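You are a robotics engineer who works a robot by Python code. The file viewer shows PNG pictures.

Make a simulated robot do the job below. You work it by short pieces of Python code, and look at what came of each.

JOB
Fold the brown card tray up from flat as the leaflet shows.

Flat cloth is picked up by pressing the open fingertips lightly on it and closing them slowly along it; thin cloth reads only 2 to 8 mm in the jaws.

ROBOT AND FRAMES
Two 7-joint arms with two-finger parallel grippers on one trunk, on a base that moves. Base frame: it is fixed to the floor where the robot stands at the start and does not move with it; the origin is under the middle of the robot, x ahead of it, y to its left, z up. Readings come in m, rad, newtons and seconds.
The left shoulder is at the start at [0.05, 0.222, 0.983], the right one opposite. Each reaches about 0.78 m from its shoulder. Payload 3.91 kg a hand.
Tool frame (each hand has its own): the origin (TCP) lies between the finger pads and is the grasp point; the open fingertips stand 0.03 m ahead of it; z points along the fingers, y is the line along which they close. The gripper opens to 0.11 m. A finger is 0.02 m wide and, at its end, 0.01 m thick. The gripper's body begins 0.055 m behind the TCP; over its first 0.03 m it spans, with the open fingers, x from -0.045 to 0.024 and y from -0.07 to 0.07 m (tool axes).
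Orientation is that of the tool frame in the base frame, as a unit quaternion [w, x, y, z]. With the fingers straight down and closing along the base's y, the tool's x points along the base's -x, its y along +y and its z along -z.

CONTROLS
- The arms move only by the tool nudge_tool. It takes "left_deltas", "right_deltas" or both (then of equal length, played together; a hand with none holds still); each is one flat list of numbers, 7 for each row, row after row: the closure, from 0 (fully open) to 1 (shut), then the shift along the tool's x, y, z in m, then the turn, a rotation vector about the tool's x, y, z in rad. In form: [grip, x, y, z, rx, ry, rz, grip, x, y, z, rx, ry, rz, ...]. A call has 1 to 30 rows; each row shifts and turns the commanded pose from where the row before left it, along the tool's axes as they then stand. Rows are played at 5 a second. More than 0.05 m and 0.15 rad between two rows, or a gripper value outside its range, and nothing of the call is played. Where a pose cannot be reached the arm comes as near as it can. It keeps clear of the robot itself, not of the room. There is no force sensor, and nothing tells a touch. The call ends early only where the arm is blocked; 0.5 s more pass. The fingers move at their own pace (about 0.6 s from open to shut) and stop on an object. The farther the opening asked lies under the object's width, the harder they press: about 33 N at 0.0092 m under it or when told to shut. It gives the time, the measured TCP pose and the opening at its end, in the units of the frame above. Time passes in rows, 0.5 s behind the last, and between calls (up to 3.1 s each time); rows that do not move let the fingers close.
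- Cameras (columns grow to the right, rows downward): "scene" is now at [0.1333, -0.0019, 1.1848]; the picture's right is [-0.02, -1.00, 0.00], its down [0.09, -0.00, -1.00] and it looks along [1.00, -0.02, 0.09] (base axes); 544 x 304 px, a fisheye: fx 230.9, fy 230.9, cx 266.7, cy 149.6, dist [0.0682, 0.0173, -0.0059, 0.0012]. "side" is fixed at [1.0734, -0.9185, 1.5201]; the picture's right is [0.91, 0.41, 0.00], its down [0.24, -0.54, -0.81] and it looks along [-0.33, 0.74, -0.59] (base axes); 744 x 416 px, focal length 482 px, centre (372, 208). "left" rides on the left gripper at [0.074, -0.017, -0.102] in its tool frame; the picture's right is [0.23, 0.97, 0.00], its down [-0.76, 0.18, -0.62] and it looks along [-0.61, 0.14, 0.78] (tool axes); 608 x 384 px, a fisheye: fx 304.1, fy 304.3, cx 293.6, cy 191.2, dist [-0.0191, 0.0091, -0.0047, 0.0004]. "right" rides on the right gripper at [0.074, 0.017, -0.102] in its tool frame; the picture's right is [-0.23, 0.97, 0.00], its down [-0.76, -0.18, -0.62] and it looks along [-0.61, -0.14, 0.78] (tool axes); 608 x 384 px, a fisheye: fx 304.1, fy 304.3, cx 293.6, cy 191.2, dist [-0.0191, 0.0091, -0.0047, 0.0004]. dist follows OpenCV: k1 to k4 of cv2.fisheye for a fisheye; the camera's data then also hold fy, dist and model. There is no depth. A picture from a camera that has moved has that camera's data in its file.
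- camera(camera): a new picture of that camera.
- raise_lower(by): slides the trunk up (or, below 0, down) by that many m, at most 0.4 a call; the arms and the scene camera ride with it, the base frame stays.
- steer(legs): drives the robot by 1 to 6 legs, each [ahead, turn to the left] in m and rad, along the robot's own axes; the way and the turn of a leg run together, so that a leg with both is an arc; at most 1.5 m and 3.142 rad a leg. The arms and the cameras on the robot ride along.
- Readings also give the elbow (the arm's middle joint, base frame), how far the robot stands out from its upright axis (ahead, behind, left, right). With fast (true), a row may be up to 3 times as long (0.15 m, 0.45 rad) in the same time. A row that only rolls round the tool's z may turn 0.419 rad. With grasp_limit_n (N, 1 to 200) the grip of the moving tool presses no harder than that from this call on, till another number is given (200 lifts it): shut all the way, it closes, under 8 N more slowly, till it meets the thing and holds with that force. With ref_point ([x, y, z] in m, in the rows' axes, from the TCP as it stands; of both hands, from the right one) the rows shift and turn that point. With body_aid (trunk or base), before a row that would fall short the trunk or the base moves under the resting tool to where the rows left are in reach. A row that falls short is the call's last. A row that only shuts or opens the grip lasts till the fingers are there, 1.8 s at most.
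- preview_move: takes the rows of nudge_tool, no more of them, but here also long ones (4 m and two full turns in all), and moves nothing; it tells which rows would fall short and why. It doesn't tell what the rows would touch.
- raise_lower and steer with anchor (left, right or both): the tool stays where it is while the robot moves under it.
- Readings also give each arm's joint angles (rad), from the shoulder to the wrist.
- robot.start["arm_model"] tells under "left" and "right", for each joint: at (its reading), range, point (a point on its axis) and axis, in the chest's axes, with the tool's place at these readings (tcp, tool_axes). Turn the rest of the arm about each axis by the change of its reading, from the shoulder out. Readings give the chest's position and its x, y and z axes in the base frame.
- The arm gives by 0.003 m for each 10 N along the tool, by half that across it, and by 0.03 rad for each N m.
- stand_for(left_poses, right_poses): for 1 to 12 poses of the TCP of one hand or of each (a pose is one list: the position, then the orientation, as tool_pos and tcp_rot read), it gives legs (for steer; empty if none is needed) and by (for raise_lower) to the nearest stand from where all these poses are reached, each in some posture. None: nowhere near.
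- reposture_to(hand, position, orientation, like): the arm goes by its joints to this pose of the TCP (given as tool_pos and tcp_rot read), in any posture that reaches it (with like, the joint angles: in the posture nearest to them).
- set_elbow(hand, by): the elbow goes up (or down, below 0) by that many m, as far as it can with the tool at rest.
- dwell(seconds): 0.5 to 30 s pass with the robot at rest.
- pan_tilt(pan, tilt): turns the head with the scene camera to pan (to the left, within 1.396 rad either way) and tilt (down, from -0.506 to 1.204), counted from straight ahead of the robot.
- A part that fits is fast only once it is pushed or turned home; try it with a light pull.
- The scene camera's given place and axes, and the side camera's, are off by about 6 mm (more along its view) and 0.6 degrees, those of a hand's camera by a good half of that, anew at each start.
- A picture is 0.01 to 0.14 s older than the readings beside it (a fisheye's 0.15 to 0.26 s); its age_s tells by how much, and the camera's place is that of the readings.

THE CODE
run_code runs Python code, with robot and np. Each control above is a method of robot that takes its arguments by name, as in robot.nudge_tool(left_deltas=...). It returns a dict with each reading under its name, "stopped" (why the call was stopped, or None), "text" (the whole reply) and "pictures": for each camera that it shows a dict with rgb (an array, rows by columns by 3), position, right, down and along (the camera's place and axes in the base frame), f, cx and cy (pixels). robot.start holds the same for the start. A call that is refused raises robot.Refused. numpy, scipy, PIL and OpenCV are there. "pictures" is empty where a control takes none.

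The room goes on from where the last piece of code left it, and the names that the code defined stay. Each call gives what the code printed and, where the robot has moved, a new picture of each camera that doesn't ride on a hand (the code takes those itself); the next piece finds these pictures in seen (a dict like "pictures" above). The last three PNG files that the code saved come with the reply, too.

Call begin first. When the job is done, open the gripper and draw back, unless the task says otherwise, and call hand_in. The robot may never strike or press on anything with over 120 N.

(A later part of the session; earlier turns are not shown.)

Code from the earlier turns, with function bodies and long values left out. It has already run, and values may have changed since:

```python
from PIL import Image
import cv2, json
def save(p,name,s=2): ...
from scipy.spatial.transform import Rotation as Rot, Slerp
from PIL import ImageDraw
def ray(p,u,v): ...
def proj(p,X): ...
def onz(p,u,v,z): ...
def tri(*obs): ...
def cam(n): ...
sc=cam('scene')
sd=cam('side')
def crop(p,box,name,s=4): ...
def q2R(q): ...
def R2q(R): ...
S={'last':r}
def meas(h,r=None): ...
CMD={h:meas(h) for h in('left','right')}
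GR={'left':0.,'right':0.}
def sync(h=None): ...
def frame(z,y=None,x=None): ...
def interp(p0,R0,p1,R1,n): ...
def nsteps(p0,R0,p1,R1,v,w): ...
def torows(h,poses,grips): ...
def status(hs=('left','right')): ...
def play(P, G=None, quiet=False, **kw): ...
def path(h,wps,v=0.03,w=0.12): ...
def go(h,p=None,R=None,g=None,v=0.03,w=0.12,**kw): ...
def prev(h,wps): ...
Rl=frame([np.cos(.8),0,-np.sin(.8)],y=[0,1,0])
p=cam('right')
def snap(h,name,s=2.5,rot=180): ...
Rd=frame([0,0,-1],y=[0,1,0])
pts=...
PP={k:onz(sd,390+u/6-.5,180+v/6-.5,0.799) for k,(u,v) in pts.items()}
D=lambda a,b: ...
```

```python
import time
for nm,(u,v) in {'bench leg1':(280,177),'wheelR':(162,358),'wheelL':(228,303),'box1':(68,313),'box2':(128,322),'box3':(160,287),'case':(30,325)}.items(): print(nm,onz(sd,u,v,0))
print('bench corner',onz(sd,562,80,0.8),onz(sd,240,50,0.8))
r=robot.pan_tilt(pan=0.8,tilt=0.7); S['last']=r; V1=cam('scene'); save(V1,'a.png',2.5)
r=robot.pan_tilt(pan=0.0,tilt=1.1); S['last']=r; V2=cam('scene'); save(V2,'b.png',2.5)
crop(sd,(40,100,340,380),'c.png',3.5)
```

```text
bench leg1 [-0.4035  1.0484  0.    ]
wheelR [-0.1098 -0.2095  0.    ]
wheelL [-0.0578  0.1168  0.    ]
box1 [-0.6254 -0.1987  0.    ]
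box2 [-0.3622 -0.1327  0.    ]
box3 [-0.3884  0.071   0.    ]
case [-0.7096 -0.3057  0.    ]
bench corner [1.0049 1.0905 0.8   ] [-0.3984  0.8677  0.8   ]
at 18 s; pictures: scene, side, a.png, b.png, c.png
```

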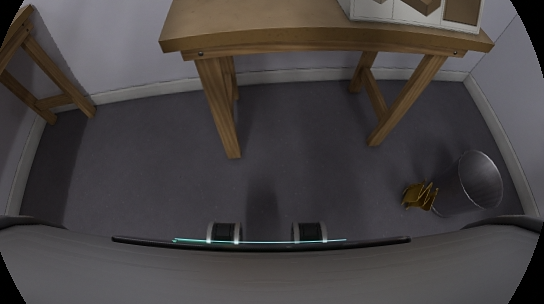

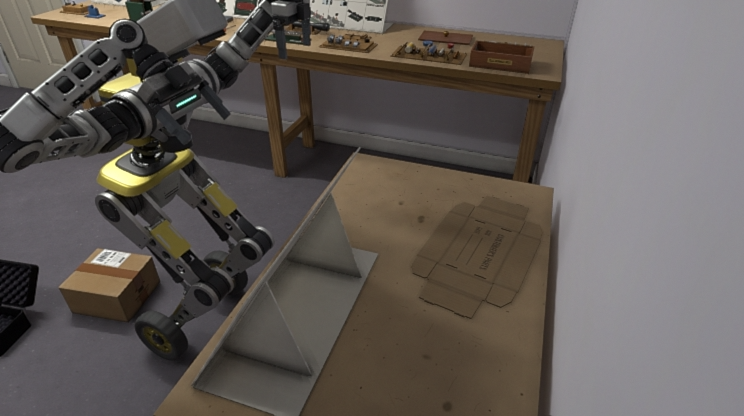

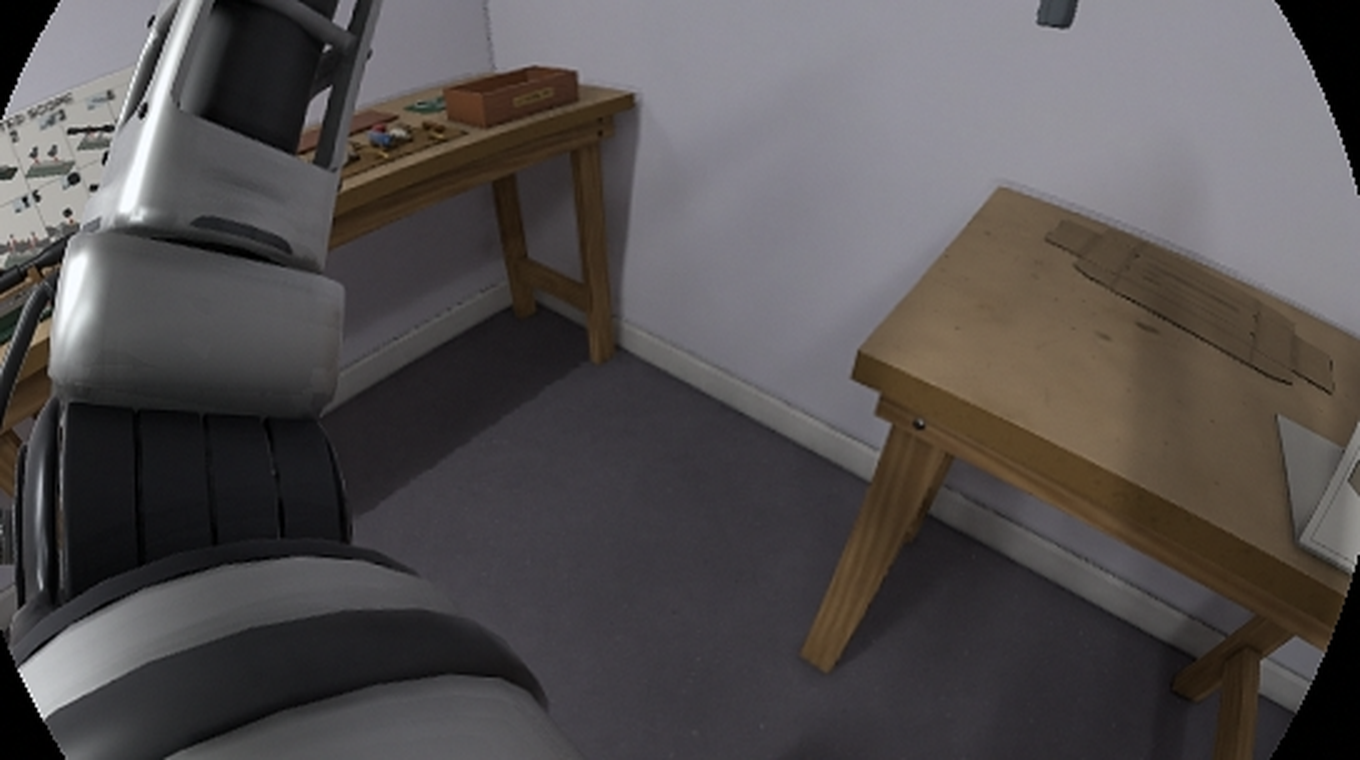

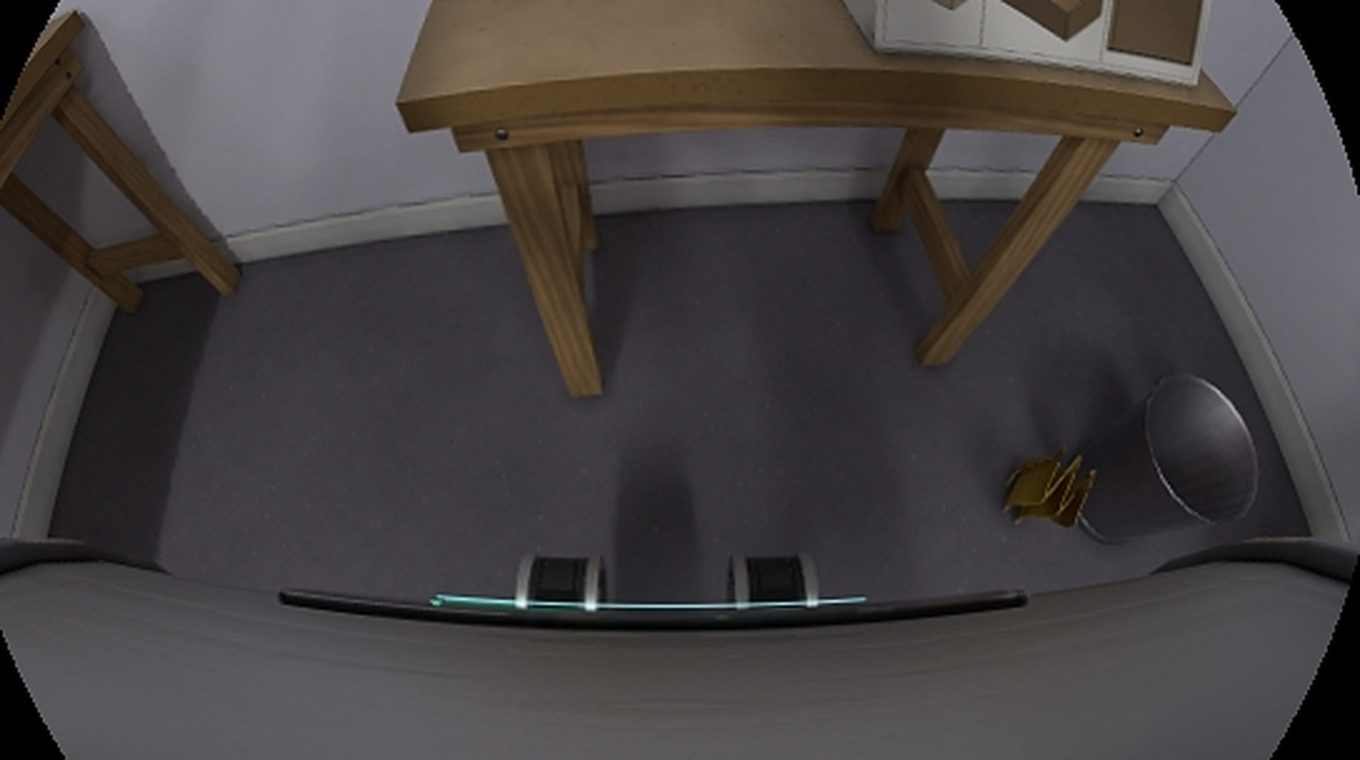

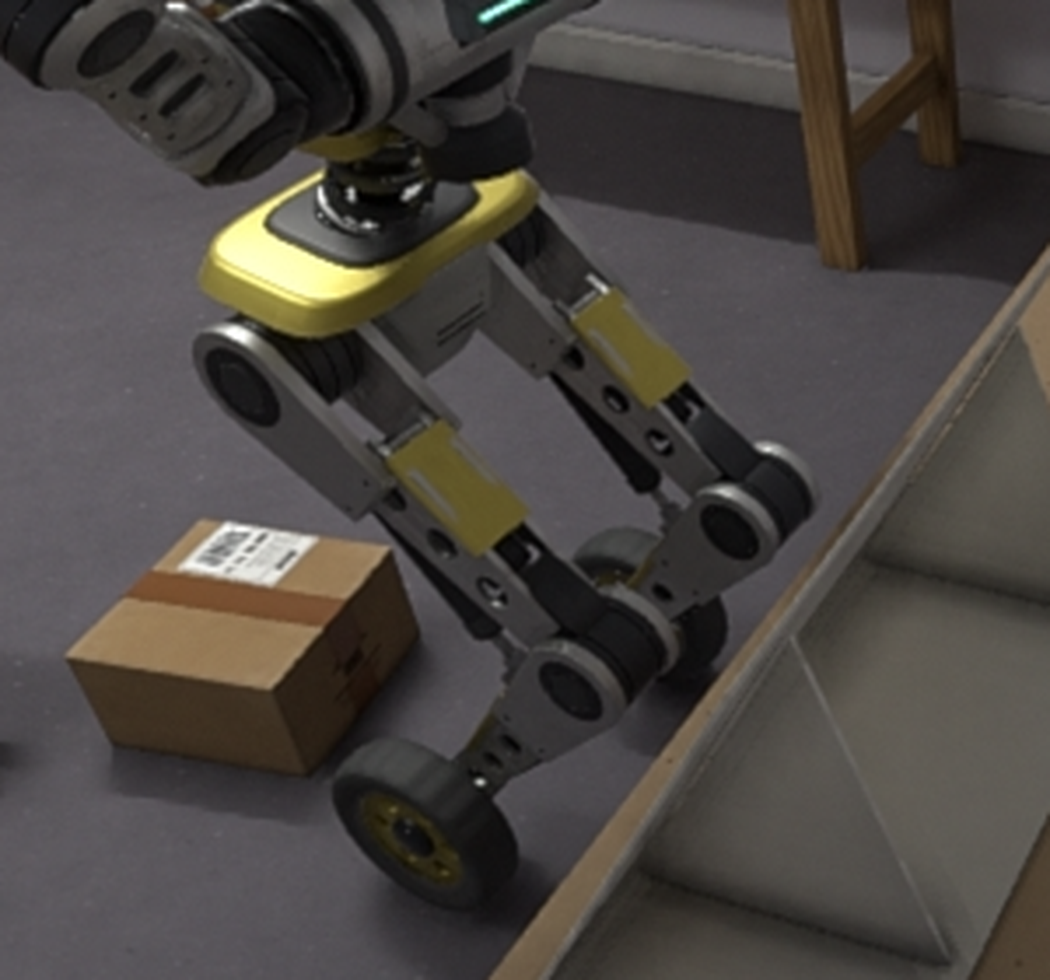

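```python
print('table leg foot',onz(V2,585/2.5,397/2.5,0),onz(V1,828/2.5,672/2.5,0), 'right leg',onz(V2,932/2.5,365/2.5,0))
print('leg top',tri((V2,520/2.5,150/2.5),(V1,912/2.5,432/2.5)))
print('knee R',tri((V2,775/2.5,556/2.5),(sd,40+655/3.5,100+640/3.5)),'knee L',tri((V2,562/2.5,556/2.5),(sd,40+795/3.5,100+485/3.5)))
print('corner',tri((V2,397/2.5,102/2.5),(V1,858/2.5,349/2.5),(sd,358,153)))
print('bench',tri((V1,636/2.5,93/2.5),(sd,562,80)),onz(V1,600/2.5,362/2.5,0))
AM=robot.start['arm_model']
def fk(h,q,full=False):
    m=AM[h];R=np.eye(3);t=np.zeros(3);ax=[];pt=[]
    for i in range(7):
        a=np.array(m['axis'][i]);a=a/np.linalg.norm(a);c=np.array(m['point'][i])
        ax.append(R@a);pt.append(R@c+t)
        Ri=Rot.from_rotvec(a*(q[i]-m['at'][i])).as_matrix()
        t=t+R@(c-Ri@c);R=R@Ri
    p=R@np.array(m['tcp'])+t;Rt=R@np.array(m['tool_axes']).T
    return (p,Rt,np.array(ax),np.array(pt)) if full else (p,Rt)
for h in('left','right'):
    p_,R_=fk(h,r[h+'_joint angles']); print(p_+r['chest position'],r[h+'_tool_pos'],R2q(Rot.from_matrix(R_)),r[h+'_tcp_rot'])
def ik(h,p,R,q0,it=60,center=0.02):
    lim=np.array(AM[h]['range']);q=np.array(q0,float);mid=lim.mean(1);half=(lim[:,1]-lim[:,0])/2
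    for k in range(it):
        pp,RR,ax,pt=fk(h,q,True)
        e=np.r_[p-pp,0.3*Rot.from_matrix(R@RR.T).as_rotvec()]
        if np.linalg.norm(e)<3e-4 and k>3: break
        J=np.r_[np.cross(ax,pp-pt).T,0.3*ax.T]
        s=(q-mid)/half
        W=np.diag(1/(1+30*np.abs(s)**12))
        Jp=W@J.T@np.linalg.inv(J@W@J.T+1e-4*np.eye(6))
        dq=Jp@e+(np.eye(7)-Jp@J)@(-center*4*s**5)
        q=np.clip(q+dq*min(1,0.4/(np.abs(dq).max()+1e-9)),lim[:,0],lim[:,1])
    pp,RR=fk(h,q);e=np.r_[p-pp,0.3*Rot.from_matrix(R@RR.T).as_rotvec()]
    return q,np.linalg.norm(e),np.minimum(q-lim[:,0],lim[:,1]-q).min()
```

```text
table leg foot [0.6012 0.1697 0.    ] [0.6162 0.1388 0.    ] right leg [ 0.6784 -0.5919  0.    ]
leg top (array([0.7771, 0.2213, 0.5018]), [0.001, 0.001])
knee R (array([ 0.2091, -0.1163,  0.4377]), [0.0041, 0.0041]) knee L (array([0.2059, 0.1158, 0.4423]), [0.001, 0.001])
corner (array([0.5104, 0.232 , 0.7953]), [0.0017, 0.002, 0.0004])
bench (array([1.0048, 1.0907, 0.802 ]), [0.002, 0.002]) [0.9164 1.1935 0.    ]
[0.3639 0.1734 1.1289] [0.364, 0.1747, 1.1285] [0.00033301546350110396, 0.00047706058610032476, 0.9999998306906066, -1.1517657328875259e-05] [0.002, 0.0, 1.0, 0.0]
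[ 0.3991 -0.2516  1.0978] [0.4, -0.2518, 1.0976] [0.37547308127940193, -0.0013670020778374882, 0.9268322066404256, 0.00039657774785956996] [0.375, 0.0, 0.927, 0.0]
at 18 s; pictures: none, as the robot has not moved
```

```python
go('right',[0.26,-0.24,1.05],Rd)
def upd(r):
    S['last']=r; sync(); print('stopped',r['stopped'],'base',r['robot x, y, heading'],'chest',r['chest position'],'out',r['stands out'])
upd(robot.raise_lower(by=0.15))
upd(robot.steer(legs=[[0.28,0.083]]))
r=robot.pan_tilt(pan=-0.15,tilt=0.65); S['last']=r; print(r['text'])
```

```text
right pos [ 0.2582 -0.2424  1.0467] err mm [-1.8 -2.4 -3.3] rot err [-0.002 -0.004  0.002] w 0.1098 q [ 2.42  1.08 -1.52  2.08 -0.77  2.01 -1.94]
stopped None base [0.002, -0.0015, -0.001] chest [-0.0001, 0.0005, 1.1332] out [0.411, 0.293, 0.443, 0.536]
stopped None base [0.2848, 0.0149, 0.083] chest [0.2805, 0.0107, 1.132] out [0.41, 0.293, 0.443, 0.536]
t: 25.5
left_tool_pos: [0.6295, 0.2159, 1.2788]
left_tcp_rot: [0.001, -0.042, 0.999, 0.001]
left_gripper_width: 0.1102
left_joint angles: [2.489, 0.607, -1.719, 1.463, -0.831, 2.011, -2.171]
left_elbow: [0.4556, 0.4041, 1.331]
right_tool_pos: [0.5596, -0.2074, 1.1979]
right_tcp_rot: [0.003, -0.042, 0.999, 0.0]
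right_gripper_width: 0.1098
right_joint angles: [2.435, 1.077, -1.539, 2.086, -0.771, 2.005, -1.943]
right_elbow: [0.4702, -0.4494, 1.2519]
trunk travel left (down, up): [-0.374, 0.108]
robot x, y, heading: [0.2823, 0.0079, 0.087]
stands out: [0.411, 0.293, 0.443, 0.536]
chest position: [0.2824, 0.0119, 1.1328]
chest axes: [[0.9965, 0.084, 0.0], [-0.084, 0.9965, 0.0], [0.0, 0.0, 1.0]]
head pan, tilt: [-0.152, 0.649]
at 26 s; pictures: scene, side
```

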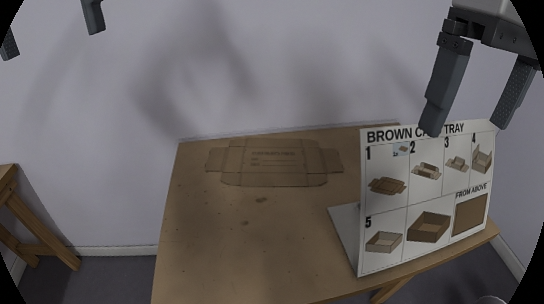

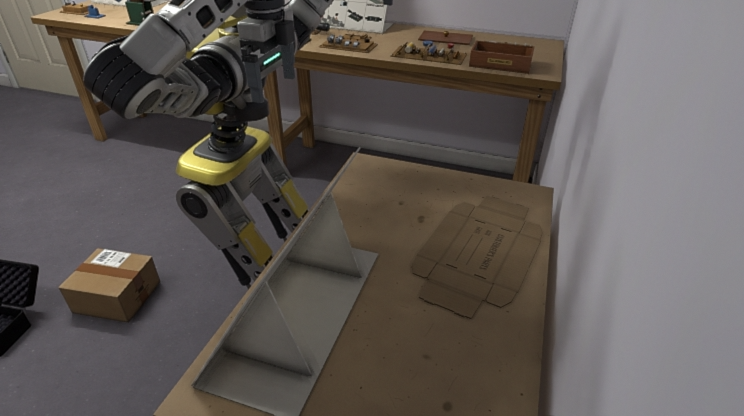

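```python
TH=0.083; TC=np.array([0.5104,0.230,0.797]); RT=Rot.from_euler('z',TH)
def W(u,v=None,z=0.):
    a=np.array([u,v,z],float) if v is not None else np.array(u,float)
    return TC+RT.apply(a)
def T(p): return RT.inv().apply(np.array(p)-TC)
def FT(z,y=None,x=None): return RT*frame(z,y,x)
def ortho(p,name=None,u=(-0.1,0.6),v=(-0.55,0.15),z=0.,res=0.0006,grid=0.05,gain=1.5):
    us=np.arange(u[1],u[0],-res);vs=np.arange(v[1],v[0],-res)
    U,V=np.meshgrid(us,vs,indexing='ij')
    X=TC+RT.apply(np.stack([U.ravel(),V.ravel(),np.full(U.size,z)],1))
    uv=proj(p,X).astype(np.float32)
    im=cv2.remap(p['rgb'],uv[:,0].reshape(U.shape),uv[:,1].reshape(U.shape),cv2.INTER_CUBIC)
    im=np.clip(im*float(gain),0,255).astype(np.uint8)
    I=Image.fromarray(im);d=ImageDraw.Draw(I)
    if grid:
        for a in np.arange(np.ceil(u[0]/grid)*grid,u[1],grid):
            y=(u[1]-a)/res;d.text((2,y-5),'%.2f'%a,fill=(255,255,0))
            for b in np.arange(np.ceil(v[0]/grid)*grid,v[1],grid):
                x=(v[1]-b)/res;d.line([x-3,y,x+3,y],fill=(0,255,255));d.line([x,y-3,x,y+3],fill=(0,255,255))
        for b in np.arange(np.ceil(v[0]/grid)*grid,v[1],grid): d.text(((v[1]-b)/res-10,2),'%.2f'%b,fill=(255,255,0))
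    if name: I.save(name)
    return I
def trim(h,k=0.6):
    p,R=meas(h);pc,Rc=CMD[h]
    CMD[h]=(pc+k*(p-pc),Rot.from_rotvec(k*(R*Rc.inv()).as_rotvec())*Rc)
def tilt(a): return FT([np.sin(a),0,-np.cos(a)],y=[0,1,0])
print(prev('left',[(W(0.33,-0.22,0.2),tilt(0.1))]))
go('right',W(-0.02,-0.55,0.40),tilt(0.2))
go('left',W(0.33,-0.24,0.2),tilt(0.1))
A1=snap('left','a.png',2)
ortho(A1,'b.png',u=(0.25,0.6),v=(-0.58,-0.05),res=0.0004)
ortho(cam('side'),'c.png',u=(0.25,0.6),v=(-0.58,-0.05),res=0.0004)
```

```text
every row is in reach
right pos [ 0.549  -0.2696  1.1959] err mm [12.9 50.2 -1.1] rot err [-0.004  0.086  0.004] w 0.1098 q [ 2.93  1.28 -2.    2.14 -0.83  2.02 -2.18]
left pos [0.8609 0.0185 0.997 ] err mm [1.7 0.3 0. ] rot err [-0.006 -0.     0.003] w 0.1102 q [ 1.78 -0.23 -1.95  0.54 -1.16  1.46 -2.41]
at 30 s; pictures: scene, side, a.png, b.png, c.png
```

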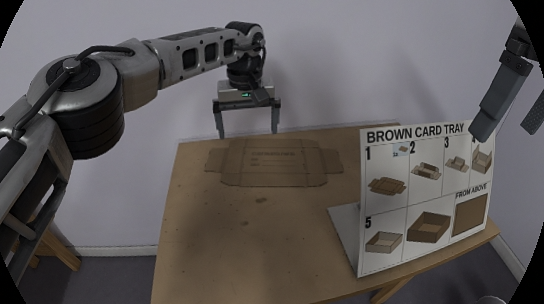

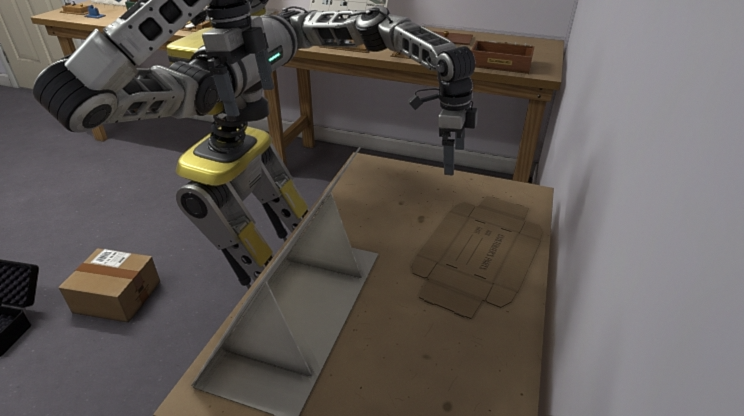

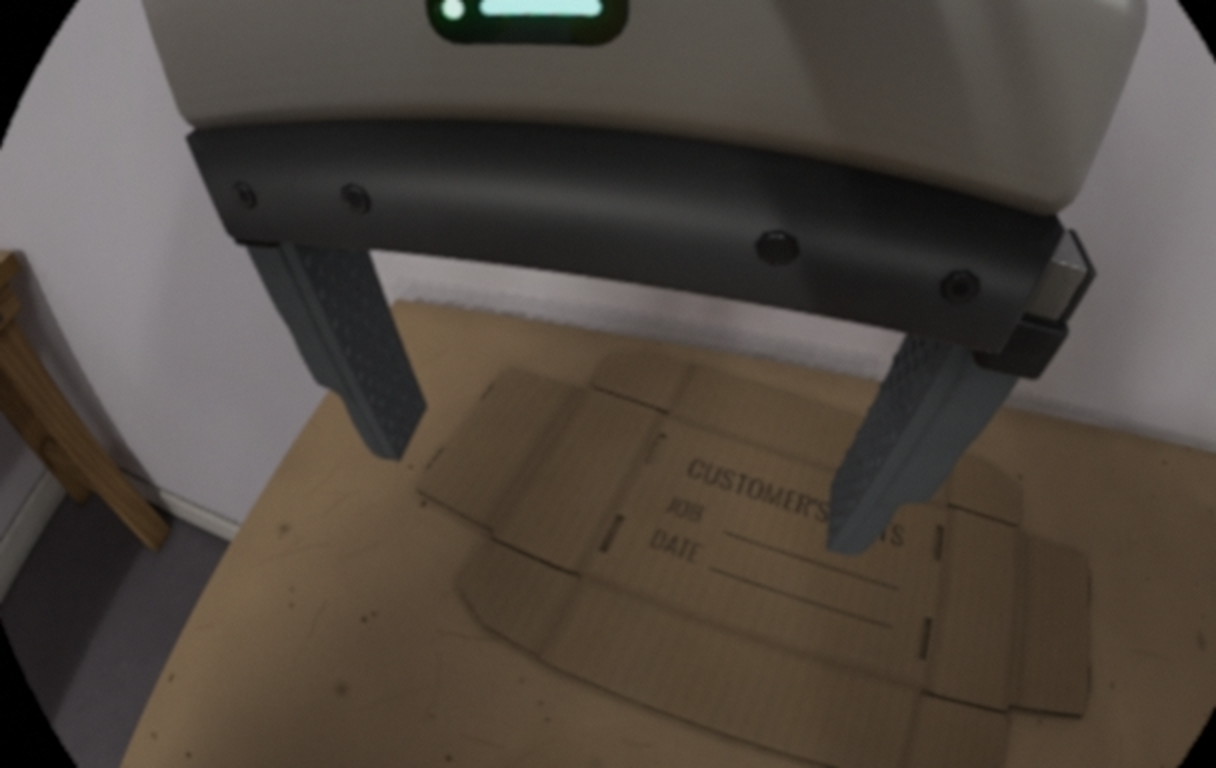

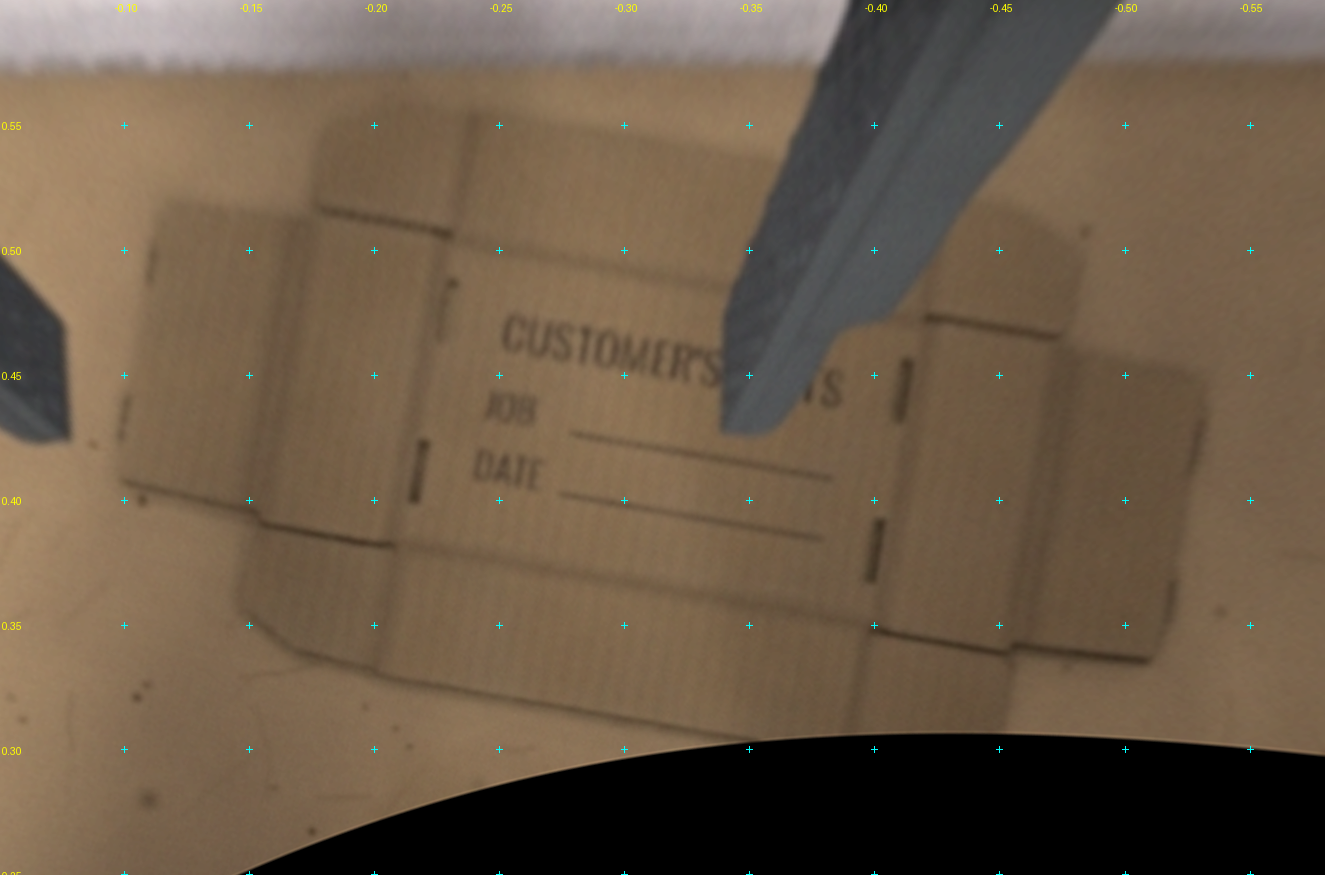

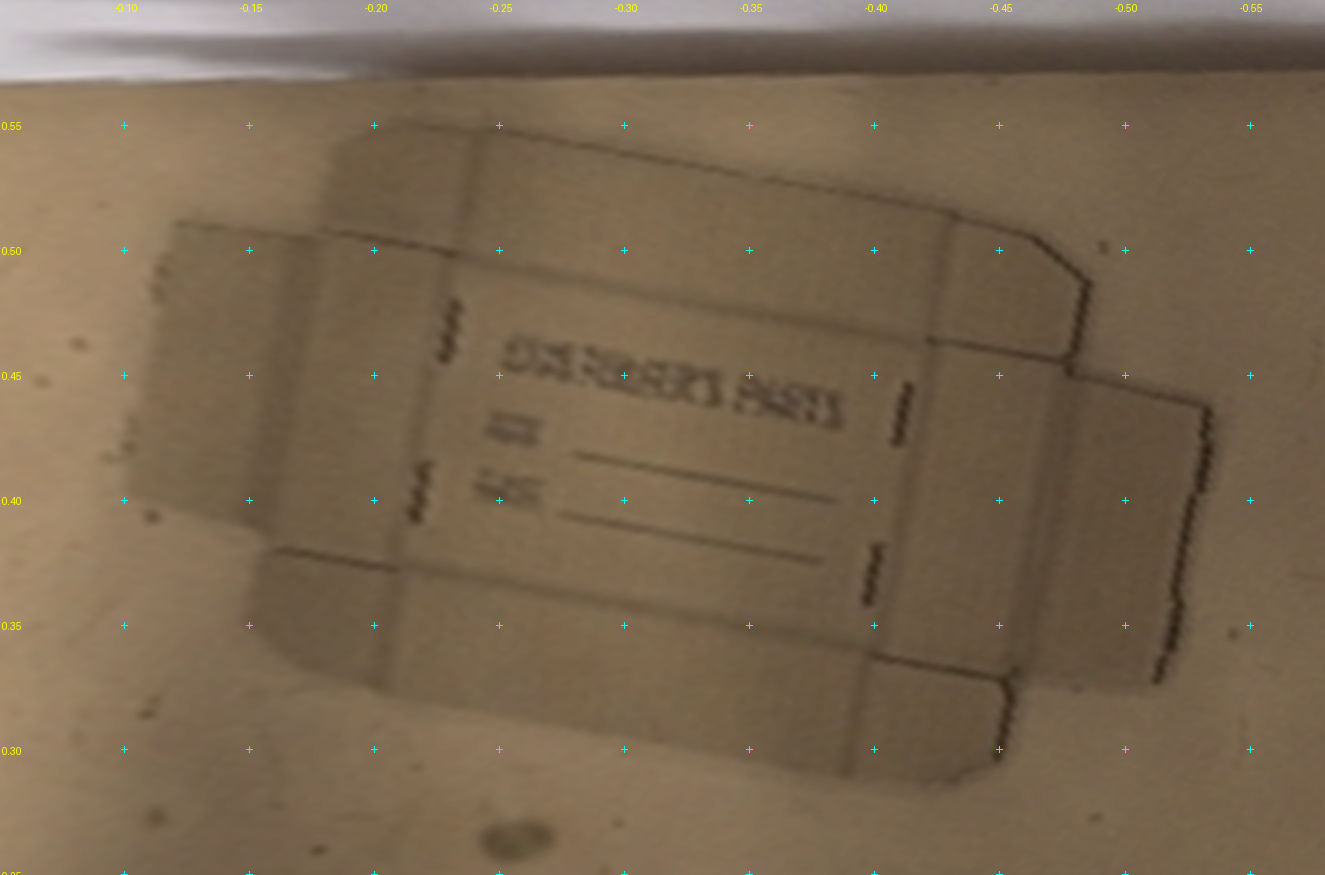

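```python
def play(P,G=None,quiet=False,**kw):
    n=len(list(P.values())[0]); G=G or {}
    GG={h:(G[h] if h in G and hasattr(G[h],'__len__') else [G.get(h,GR[h])]*n) for h in P}
    for i in range(0,n,30):
        a={h+'_deltas':sum(torows(h,P[h][i:i+30],GG[h][i:i+30]),[]) for h in P}
        r=robot.nudge_tool(**a,**kw); S['last']=r
        for h in P: CMD[h]=P[h][i:i+30][-1]; GR[h]=GG[h][i:i+30][-1]
        extra=[l for l in r['text'].split('\n') if not l.startswith(('t:','left_','right_','trunk travel','robot x','stands out','chest','head pan','left joints allow','right joints allow'))]
        if extra: print('TEXT',extra)
        big=any(np.linalg.norm(meas(h)[0]-CMD[h][0])>0.012 or (meas(h)[1]*CMD[h][1].inv()).magnitude()>0.06 for h in P)
        if r['stopped'] or big:
            print('STOPPED',r['stopped'],'big',big); status(P.keys())
            for h in P: sync(h)
            return False
    if not quiet: status(P.keys())
    return True
def status(hs=('left','right')):
    r=S['last']
    for h in hs:
        p,R=meas(h)
        print(h,'T',T(p),'err mm',np.round(RT.inv().apply(p-CMD[h][0])*1000,1),'rot',np.round((R*CMD[h][1].inv()).as_rotvec(),3),'w',r[h+'_gripper_width'],'q',np.round(r[h+'_joint angles'],2))
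sync('right'); trim('left')
yaw=np.radians(-9.7)
Rp=Rot.from_euler('z',yaw)*tilt(0.7)
def tcp_from(c,R,off): return np.array(c)-R.apply(off)
c0=W(0.3955,-0.278,0.0)
P0=tcp_from(c0,Rp,[0.01,0,0.03])
print(prev('left',[(P0+[0,0,0.03],Rp),(P0,Rp)]))
go('left',P0+[0,0,0.03],Rp,g=0.27); trim('left')
go('left',P0+[0,0,0.012],Rp,v=0.01); trim('left')
for dz in [0.009,0.006,0.004,0.002,0.0,-0.002]:
    go('left',P0+[0,0,dz],Rp,quiet=True); e=meas('left')[0]-P0; print(dz,np.round(e*1000,1))
    if e[2]-dz>0.0025: break
A2=snap('left','a.png',2)
```

```text
every row is in reach
left T [ 0.3842 -0.2764  0.0604] err mm [ 0.2 -0.4  1. ] rot [-0.001  0.001 -0.004] w 0.0801 q [ 1.54 -0.2  -2.14  0.82 -1.91  0.75 -1.93]
left T [ 0.3826 -0.2761  0.0399] err mm [-1.4 -0.  -1.5] rot [-0.002  0.003 -0.002] w 0.0801 q [ 1.48 -0.2  -2.11  0.78 -1.96  0.74 -1.94]
0.009 [-1.4  1.2  9.3]
0.006 [0.1 0.1 6.1]
0.004 [-0.1 -0.4  5.9]
0.002 [-0.2 -0.4  5.7]
at 35 s; pictures: scene, side, a.png
```

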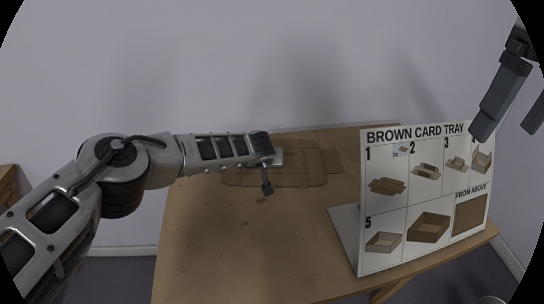

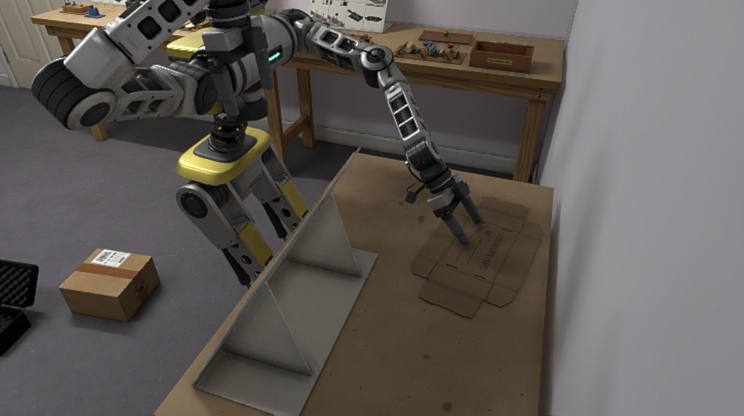

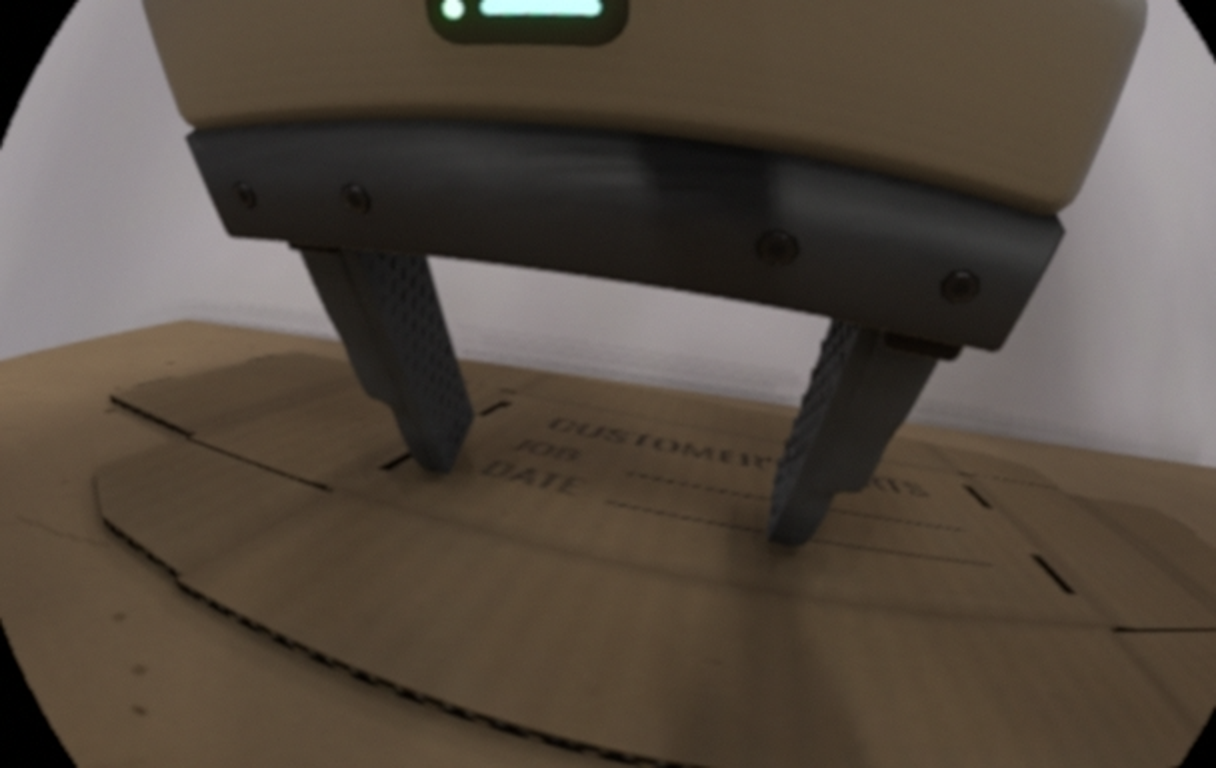

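```python
go('left',P0+[0,0,0.004],Rp)
TC[2]=0.800
rng=np.random.default_rng(0)
def fold_poses(c,out,sx,angs,psi=0.,rad=0.05):
    # table coords. c crease point, out: outward dir when flat, sx: +-1 camera side
    out=np.array(out,float);up=np.array([0,0,1.]);k=np.cross(out,up);L=[]
    for a in angs:
        rr=np.cos(a)*out+np.sin(a)*up;n=-np.sin(a)*out+np.cos(a)*up
        z=-np.cos(psi)*rr+np.sin(psi)*k
        R=frame(z,y=sx*n);tip=np.array(c)+rr*(rad-0.03)
        L.append((tip-0.03*z,R))
    return L
def feas(h,poses,st,tries=4,q0=None):
    # st=(u,v,heading,height above table)
    Rb=Rot.from_euler('z',st[2]);o=np.array([st[0],st[1],st[3]]);best=(-1,None)
    lim=np.array(AM[h]['range'])
    PL=[(Rb.inv().apply(p-o),(Rb.inv()*R).as_matrix()) for p,R in poses]
    for t in range(tries):
        q=rng.uniform(lim[:,0]*0.7+lim[:,1]*0.3,lim[:,0]*0.3+lim[:,1]*0.7) if (q0 is None or t>0) else np.array(q0)
        m=9;qs=[]
        for i,(p,R) in enumerate(PL):
            q,e,mg=ik(h,p,R,q,it=60 if i==0 else 20)
            if e>2e-3: m=-1+i/len(PL)*0.9;break
            m=min(m,mg);qs.append(q)
        if m>best[0]: best=(m,qs)
    return best
t0=time.time()
angs=np.radians(np.arange(0,141,20))
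for sx in (1,-1):
  for st in [(-0.27,-0.2,0,0.33),(-0.27,-0.05,0,0.33),(-0.35,-0.05,0,0.33),(-0.27,0.05,0,0.33),(-0.27,-0.2,0,0.2),(-0.27,-0.05,0,0.2),(-0.35,-0.05,0,0.1),(-0.27,-0.05,0,0.44),(-0.27,-0.2,0,0.44)]:
    m,qs=feas('left',fold_poses([0.12,0,0],[0,1,0],sx,angs),st)
    print('left edge',sx,st,round(m,2),np.round(qs[0],1) if qs else None,np.round(qs[-1],1) if qs else None)
print(time.time()-t0)
```

```text
left T [ 0.3839 -0.2764  0.0351] err mm [-0.1 -0.3  1.7] rot [-0.001 -0.001 -0.004] w 0.0801 q [ 1.46 -0.21 -2.12  0.76 -1.97  0.73 -1.93]
left edge 1 (-0.27, -0.2, 0, 0.33) 0.21 [ 0.6  0.9 -1.2  1.1 -0.2  1.5 -0.7] [ 1.6  0.1 -2.2  1.6 -1.6  1.8  1.5]
left edge 1 (-0.27, -0.05, 0, 0.33) 0.06 [ 0.1  0.1  0.1  1.4 -1.5  1.7 -0.1] [ 1.5 -0.3 -2.2  1.1 -1.5  1.9  1.4]
left edge 1 (-0.35, -0.05, 0, 0.33) -0.21 [ 1.2  0.5 -2.2  1.   0.5  1.3 -0.9] [ 1.6 -0.2 -2.1  1.1 -1.5  1.6  1.2]
left edge 1 (-0.27, 0.05, 0, 0.33) -0.21 [ 0.1 -0.  -0.1  1.4 -1.6  1.5 -0.1] [ 1.4 -0.4 -1.9  1.  -1.7  1.8  1.4]
left edge 1 (-0.27, -0.2, 0, 0.2) 0.22 [ 0.3  1.1 -0.5  1.5 -0.4  1.4 -0.2] [ 2.   0.1 -2.2  1.8 -1.3  1.8  1.4]
left edge 1 (-0.27, -0.05, 0, 0.2) 0.07 [ 0.2  0.1  0.1  1.8  1.7 -1.6 -2.8] [ 1.9 -0.3 -2.2  1.3  2.  -1.9 -1.8]
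left edge 1 (-0.35, -0.05, 0, 0.1) -0.21 [ 0.6  0.4 -0.2  1.6 -1.2  1.4  0.5] [ 2.1 -0.2 -2.1  1.1 -1.   1.8  1. ]
left edge 1 (-0.27, -0.05, 0, 0.44) 0.02 [ 0.3  0.2 -0.2  0.7 -1.2  1.6 -0.6] [ 1.  -0.4 -2.   0.7 -2.1  1.9  1.2]
left edge 1 (-0.27, -0.2, 0, 0.44) -1 None None
left edge -1 (-0.27, -0.2, 0, 0.33) 0.21 [ 0.2  0.5 -0.1  1.1  2.1 -1.8 -0.2] [ 1.6  0.1 -2.2  1.6  1.5 -1.8  1.5]
left edge -1 (-0.27, -0.05, 0, 0.33) 0.06 [ 0.1  0.4 -0.3  1.4  2.  -1.4 -0.1] [ 1.5 -0.3 -2.2  1.1  1.6 -1.9  1.4]
left edge -1 (-0.35, -0.05, 0, 0.33) -0.21 [ 0.5  0.4 -0.5  1.   2.2 -1.4 -0.3] [ 1.5 -0.1 -1.9  1.1  1.5 -1.7  1.2]
left edge -1 (-0.27, 0.05, 0, 0.33) -0.21 [ 0.4  0.5 -1.   1.4  2.5 -0.9 -0.4] [ 1.4 -0.4 -1.9  1.   1.5 -1.8  1.4]
left edge -1 (-0.27, -0.2, 0, 0.2) 0.21 [ 0.2  0.9 -0.2  1.5  2.5 -1.5 -0. ] [ 2.   0.1 -2.2  1.8  1.8 -1.8  1.4]
left edge -1 (-0.27, -0.05, 0, 0.2) 0.07 [ 0.2  0.4 -0.1  1.8  1.9 -1.4  0.3] [ 1.9 -0.3 -2.2  1.3  2.  -1.9  1.3]
left edge -1 (-0.35, -0.05, 0, 0.1) -0.21 [ 0.6  0.5 -0.3  1.6  2.1 -1.3  0.4] [ 2.1 -0.1 -2.1  1.1  2.1 -1.8  1. ]
left edge -1 (-0.27, -0.05, 0, 0.44) 0.02 [ 0.3  0.3 -0.5  0.7  2.1 -1.5 -0.6] [ 1.  -0.4 -2.   0.6  1.1 -1.9  1.2]
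left edge -1 (-0.27, -0.2, 0, 0.44) -1 None None
4.843574523925781
at 35 s; pictures: scene, side
```

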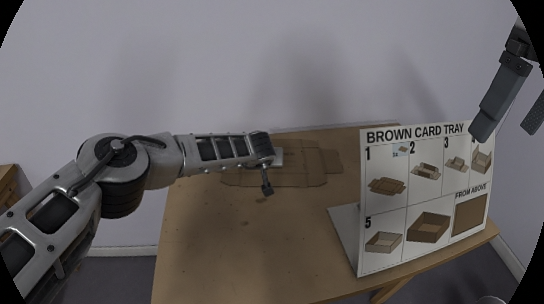

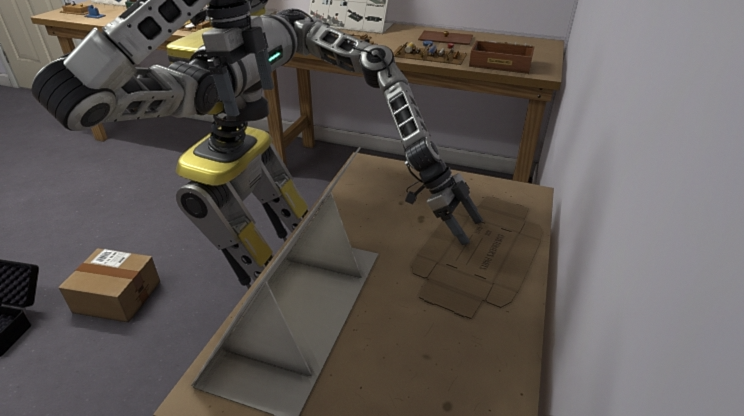

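```python
def carry(h,c0,c1,dyaw,v=0.012,w=0.06):
    # move the hand rigidly with an object whose centre goes c0->c1 (table uv), turning dyaw
    p,R=CMD[h];a=W(c0[0],c0[1],0);b=W(c1[0],c1[1],0)
    n=max(1,int(np.ceil(max(np.linalg.norm(b-a)/v,abs(dyaw)/w))));L=[]
    for i in range(1,n+1):
        s=i/n;Q=Rot.from_euler('z',dyaw*s);L.append((a+(b-a)*s+Q.apply(p-a),Q*R))
    return L
def prevP(P):
    a={h+'_deltas':sum(torows(h,P[h],[GR[h]]*len(P[h])),[]) for h in P}
    return robot.preview_move(**a)['text']
L=carry('left',(0.425,-0.314),(0.30,-0.17),0)
print(prevP({'left':L}))
play({'left':L})
ortho(cam('side'),'a.png',u=(-0.05,0.6),v=(-0.5,0.15),res=0.0007)
```

```text
every row is in reach
left T [ 0.2594 -0.1331  0.0317] err mm [ 0.4 -1.   1.3] rot [ 0.001 -0.005  0.006] w 0.0801 q [ 1.68  0.36 -2.24  1.81 -2.52  0.92 -1.3 ]
at 39 s; pictures: scene, side, a.png
```

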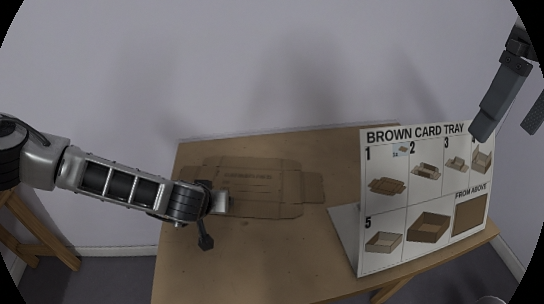

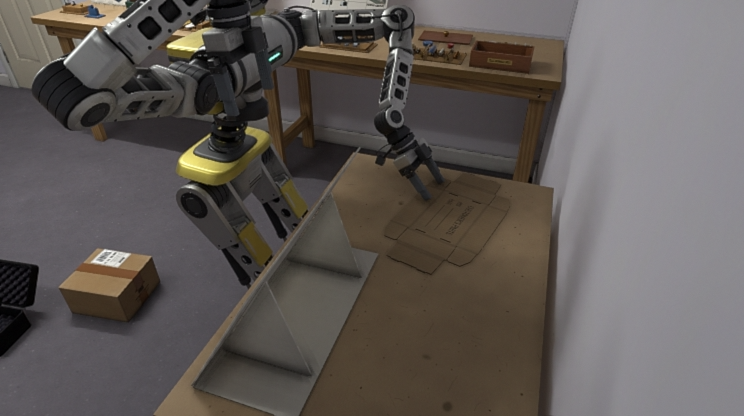

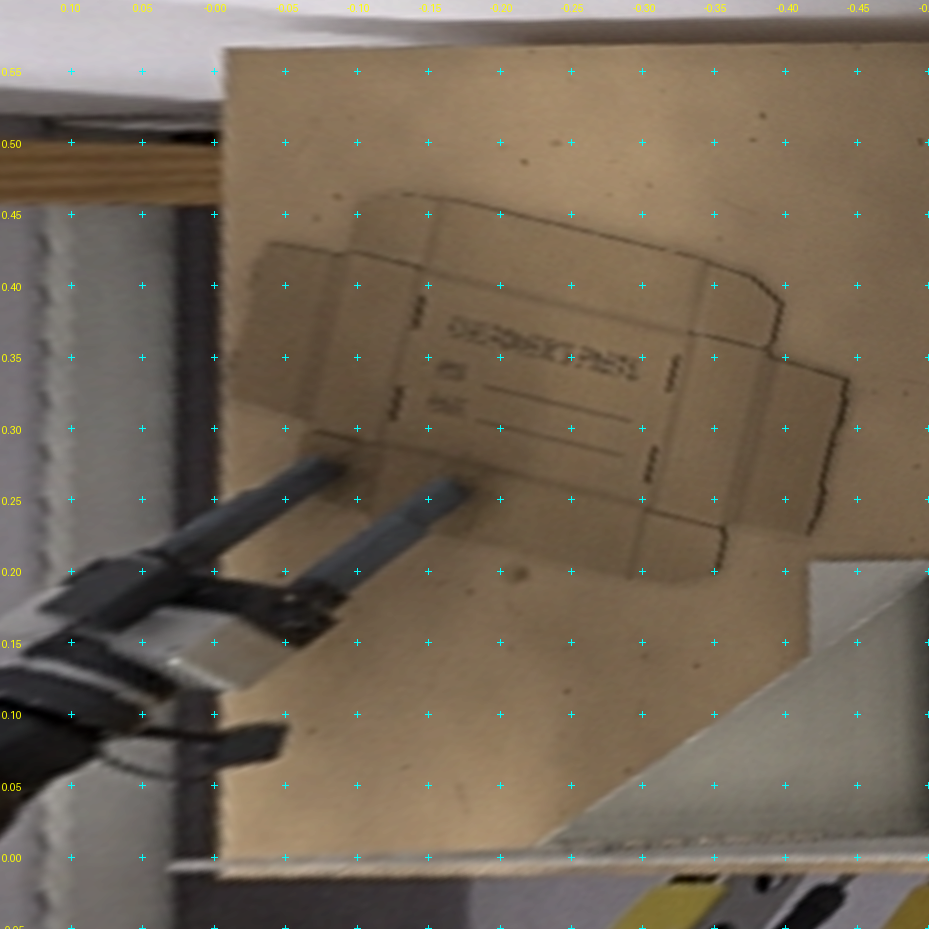

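```python
def down(yaw): return Rot.from_euler('z',yaw)*tilt(0)
def touch(h,p,R,z0,z1,step=0.0015,thr=0.0022):
    # descend until measured z lags
    p=np.array(p,float)
    for z in np.arange(z0,z1-1e-6,-step):
        go(h,p+[0,0,z],R,quiet=True); e=meas(h)[0][2]-p[2]; print(round(z*1000,1),round(e*1000,1),end=' | ')
        if e-z>thr: print(); return e
    print('no contact'); return None
go('left',CMD['left'][0]+[0,0,0.04]); 
Rp=down(np.radians(-13))
P0=W(0.318,-0.215,0.03)
print(prev('left',[(P0+[0,0,0.04],Rp),(P0,Rp)]))
go('left',P0+[0,0,0.03],Rp,g=0.0); trim('left')
go('left',P0+[0,0,0.01],Rp,v=0.01); trim('left')
zc=touch('left',P0,Rp,0.006,-0.004)
A2=snap('left','a.png',2)
```

```text
left T [ 0.2595 -0.1321  0.0699] err mm [ 0.6 -0.  -0.5] rot [0.004 0.003 0.005] w 0.0801 q [ 1.78  0.38 -2.22  1.87 -2.41  0.93 -1.37]
every row is in reach
left T [ 0.3181 -0.2142  0.0622] err mm [0.1 0.8 2.2] rot [ 0.004  0.002 -0.002] w 0.1101 q [ 1.52 -0.17 -1.94  0.56 -1.29  1.34 -2.66]
left T [ 0.3177 -0.2146  0.0383] err mm [-0.3  0.4 -1.7] rot [ 0.006 -0.002 -0.   ] w 0.1101 q [ 1.47 -0.2  -1.96  0.51 -1.3   1.31 -2.68]
6.0 6.3 | 4.5 5.0 | 3.0 2.9 | 1.5 1.5 | 0.0 1.4 | -1.5 1.4 |
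at 45 s; pictures: scene, side, a.png
```

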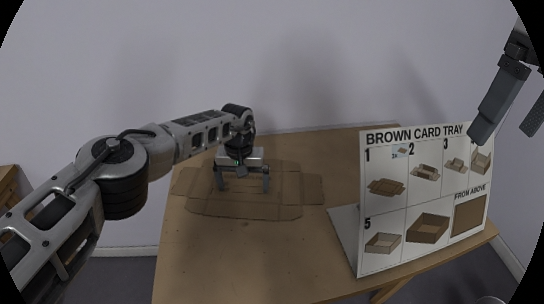

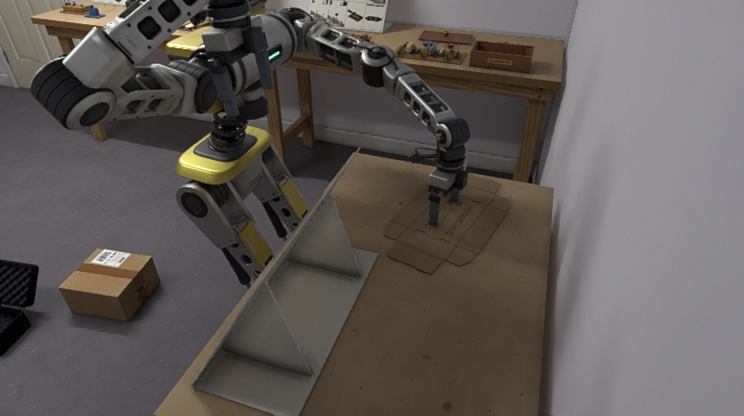

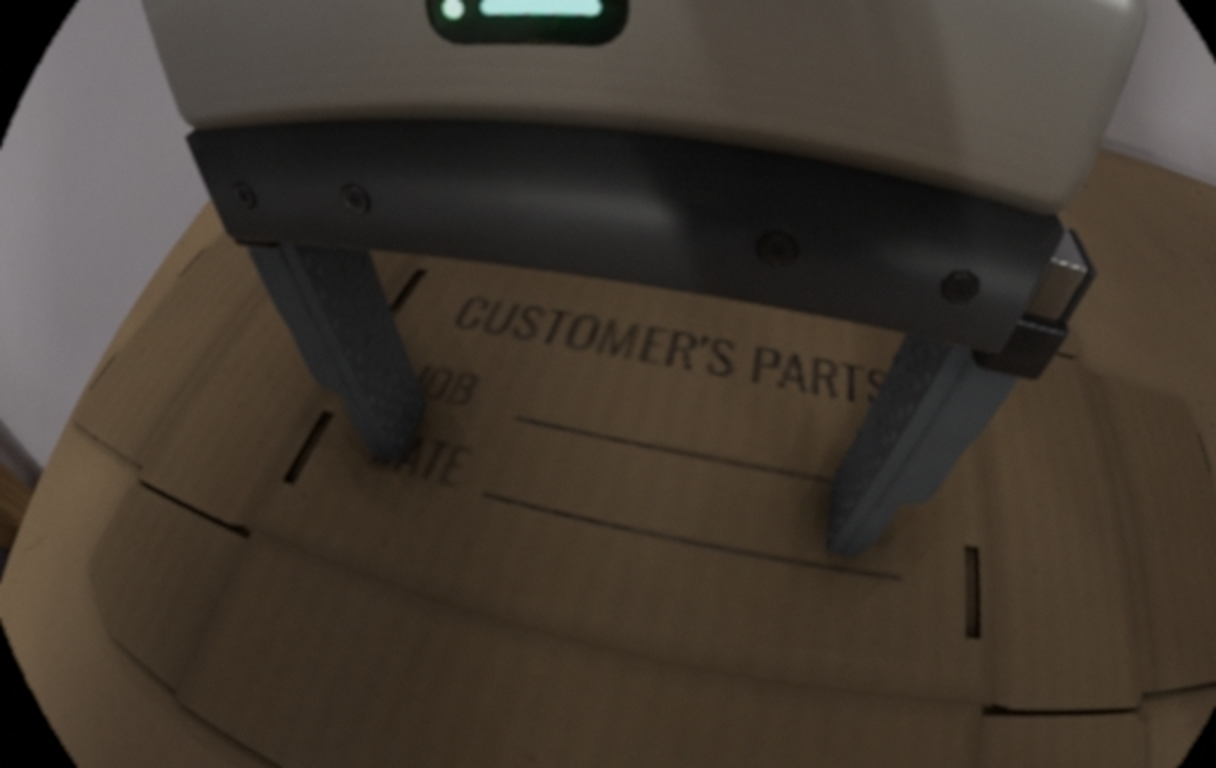

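```python
L=carry('left',(0.327,-0.223),(0.27,-0.17),np.radians(40),v=0.006,w=0.04)
print(prevP({'left':L}))
play({'left':L})
A2=snap('left','a.png',2)
```

```text
every row is in reach
left T [ 0.2585 -0.1726  0.0332] err mm [ 0.5 -3.   4.7] rot [ 0.001 -0.004 -0.001] w 0.1099 q [ 1.6   0.12 -2.06  1.19 -1.35  1.14 -1.66]
at 49 s; pictures: scene, side, a.png
```

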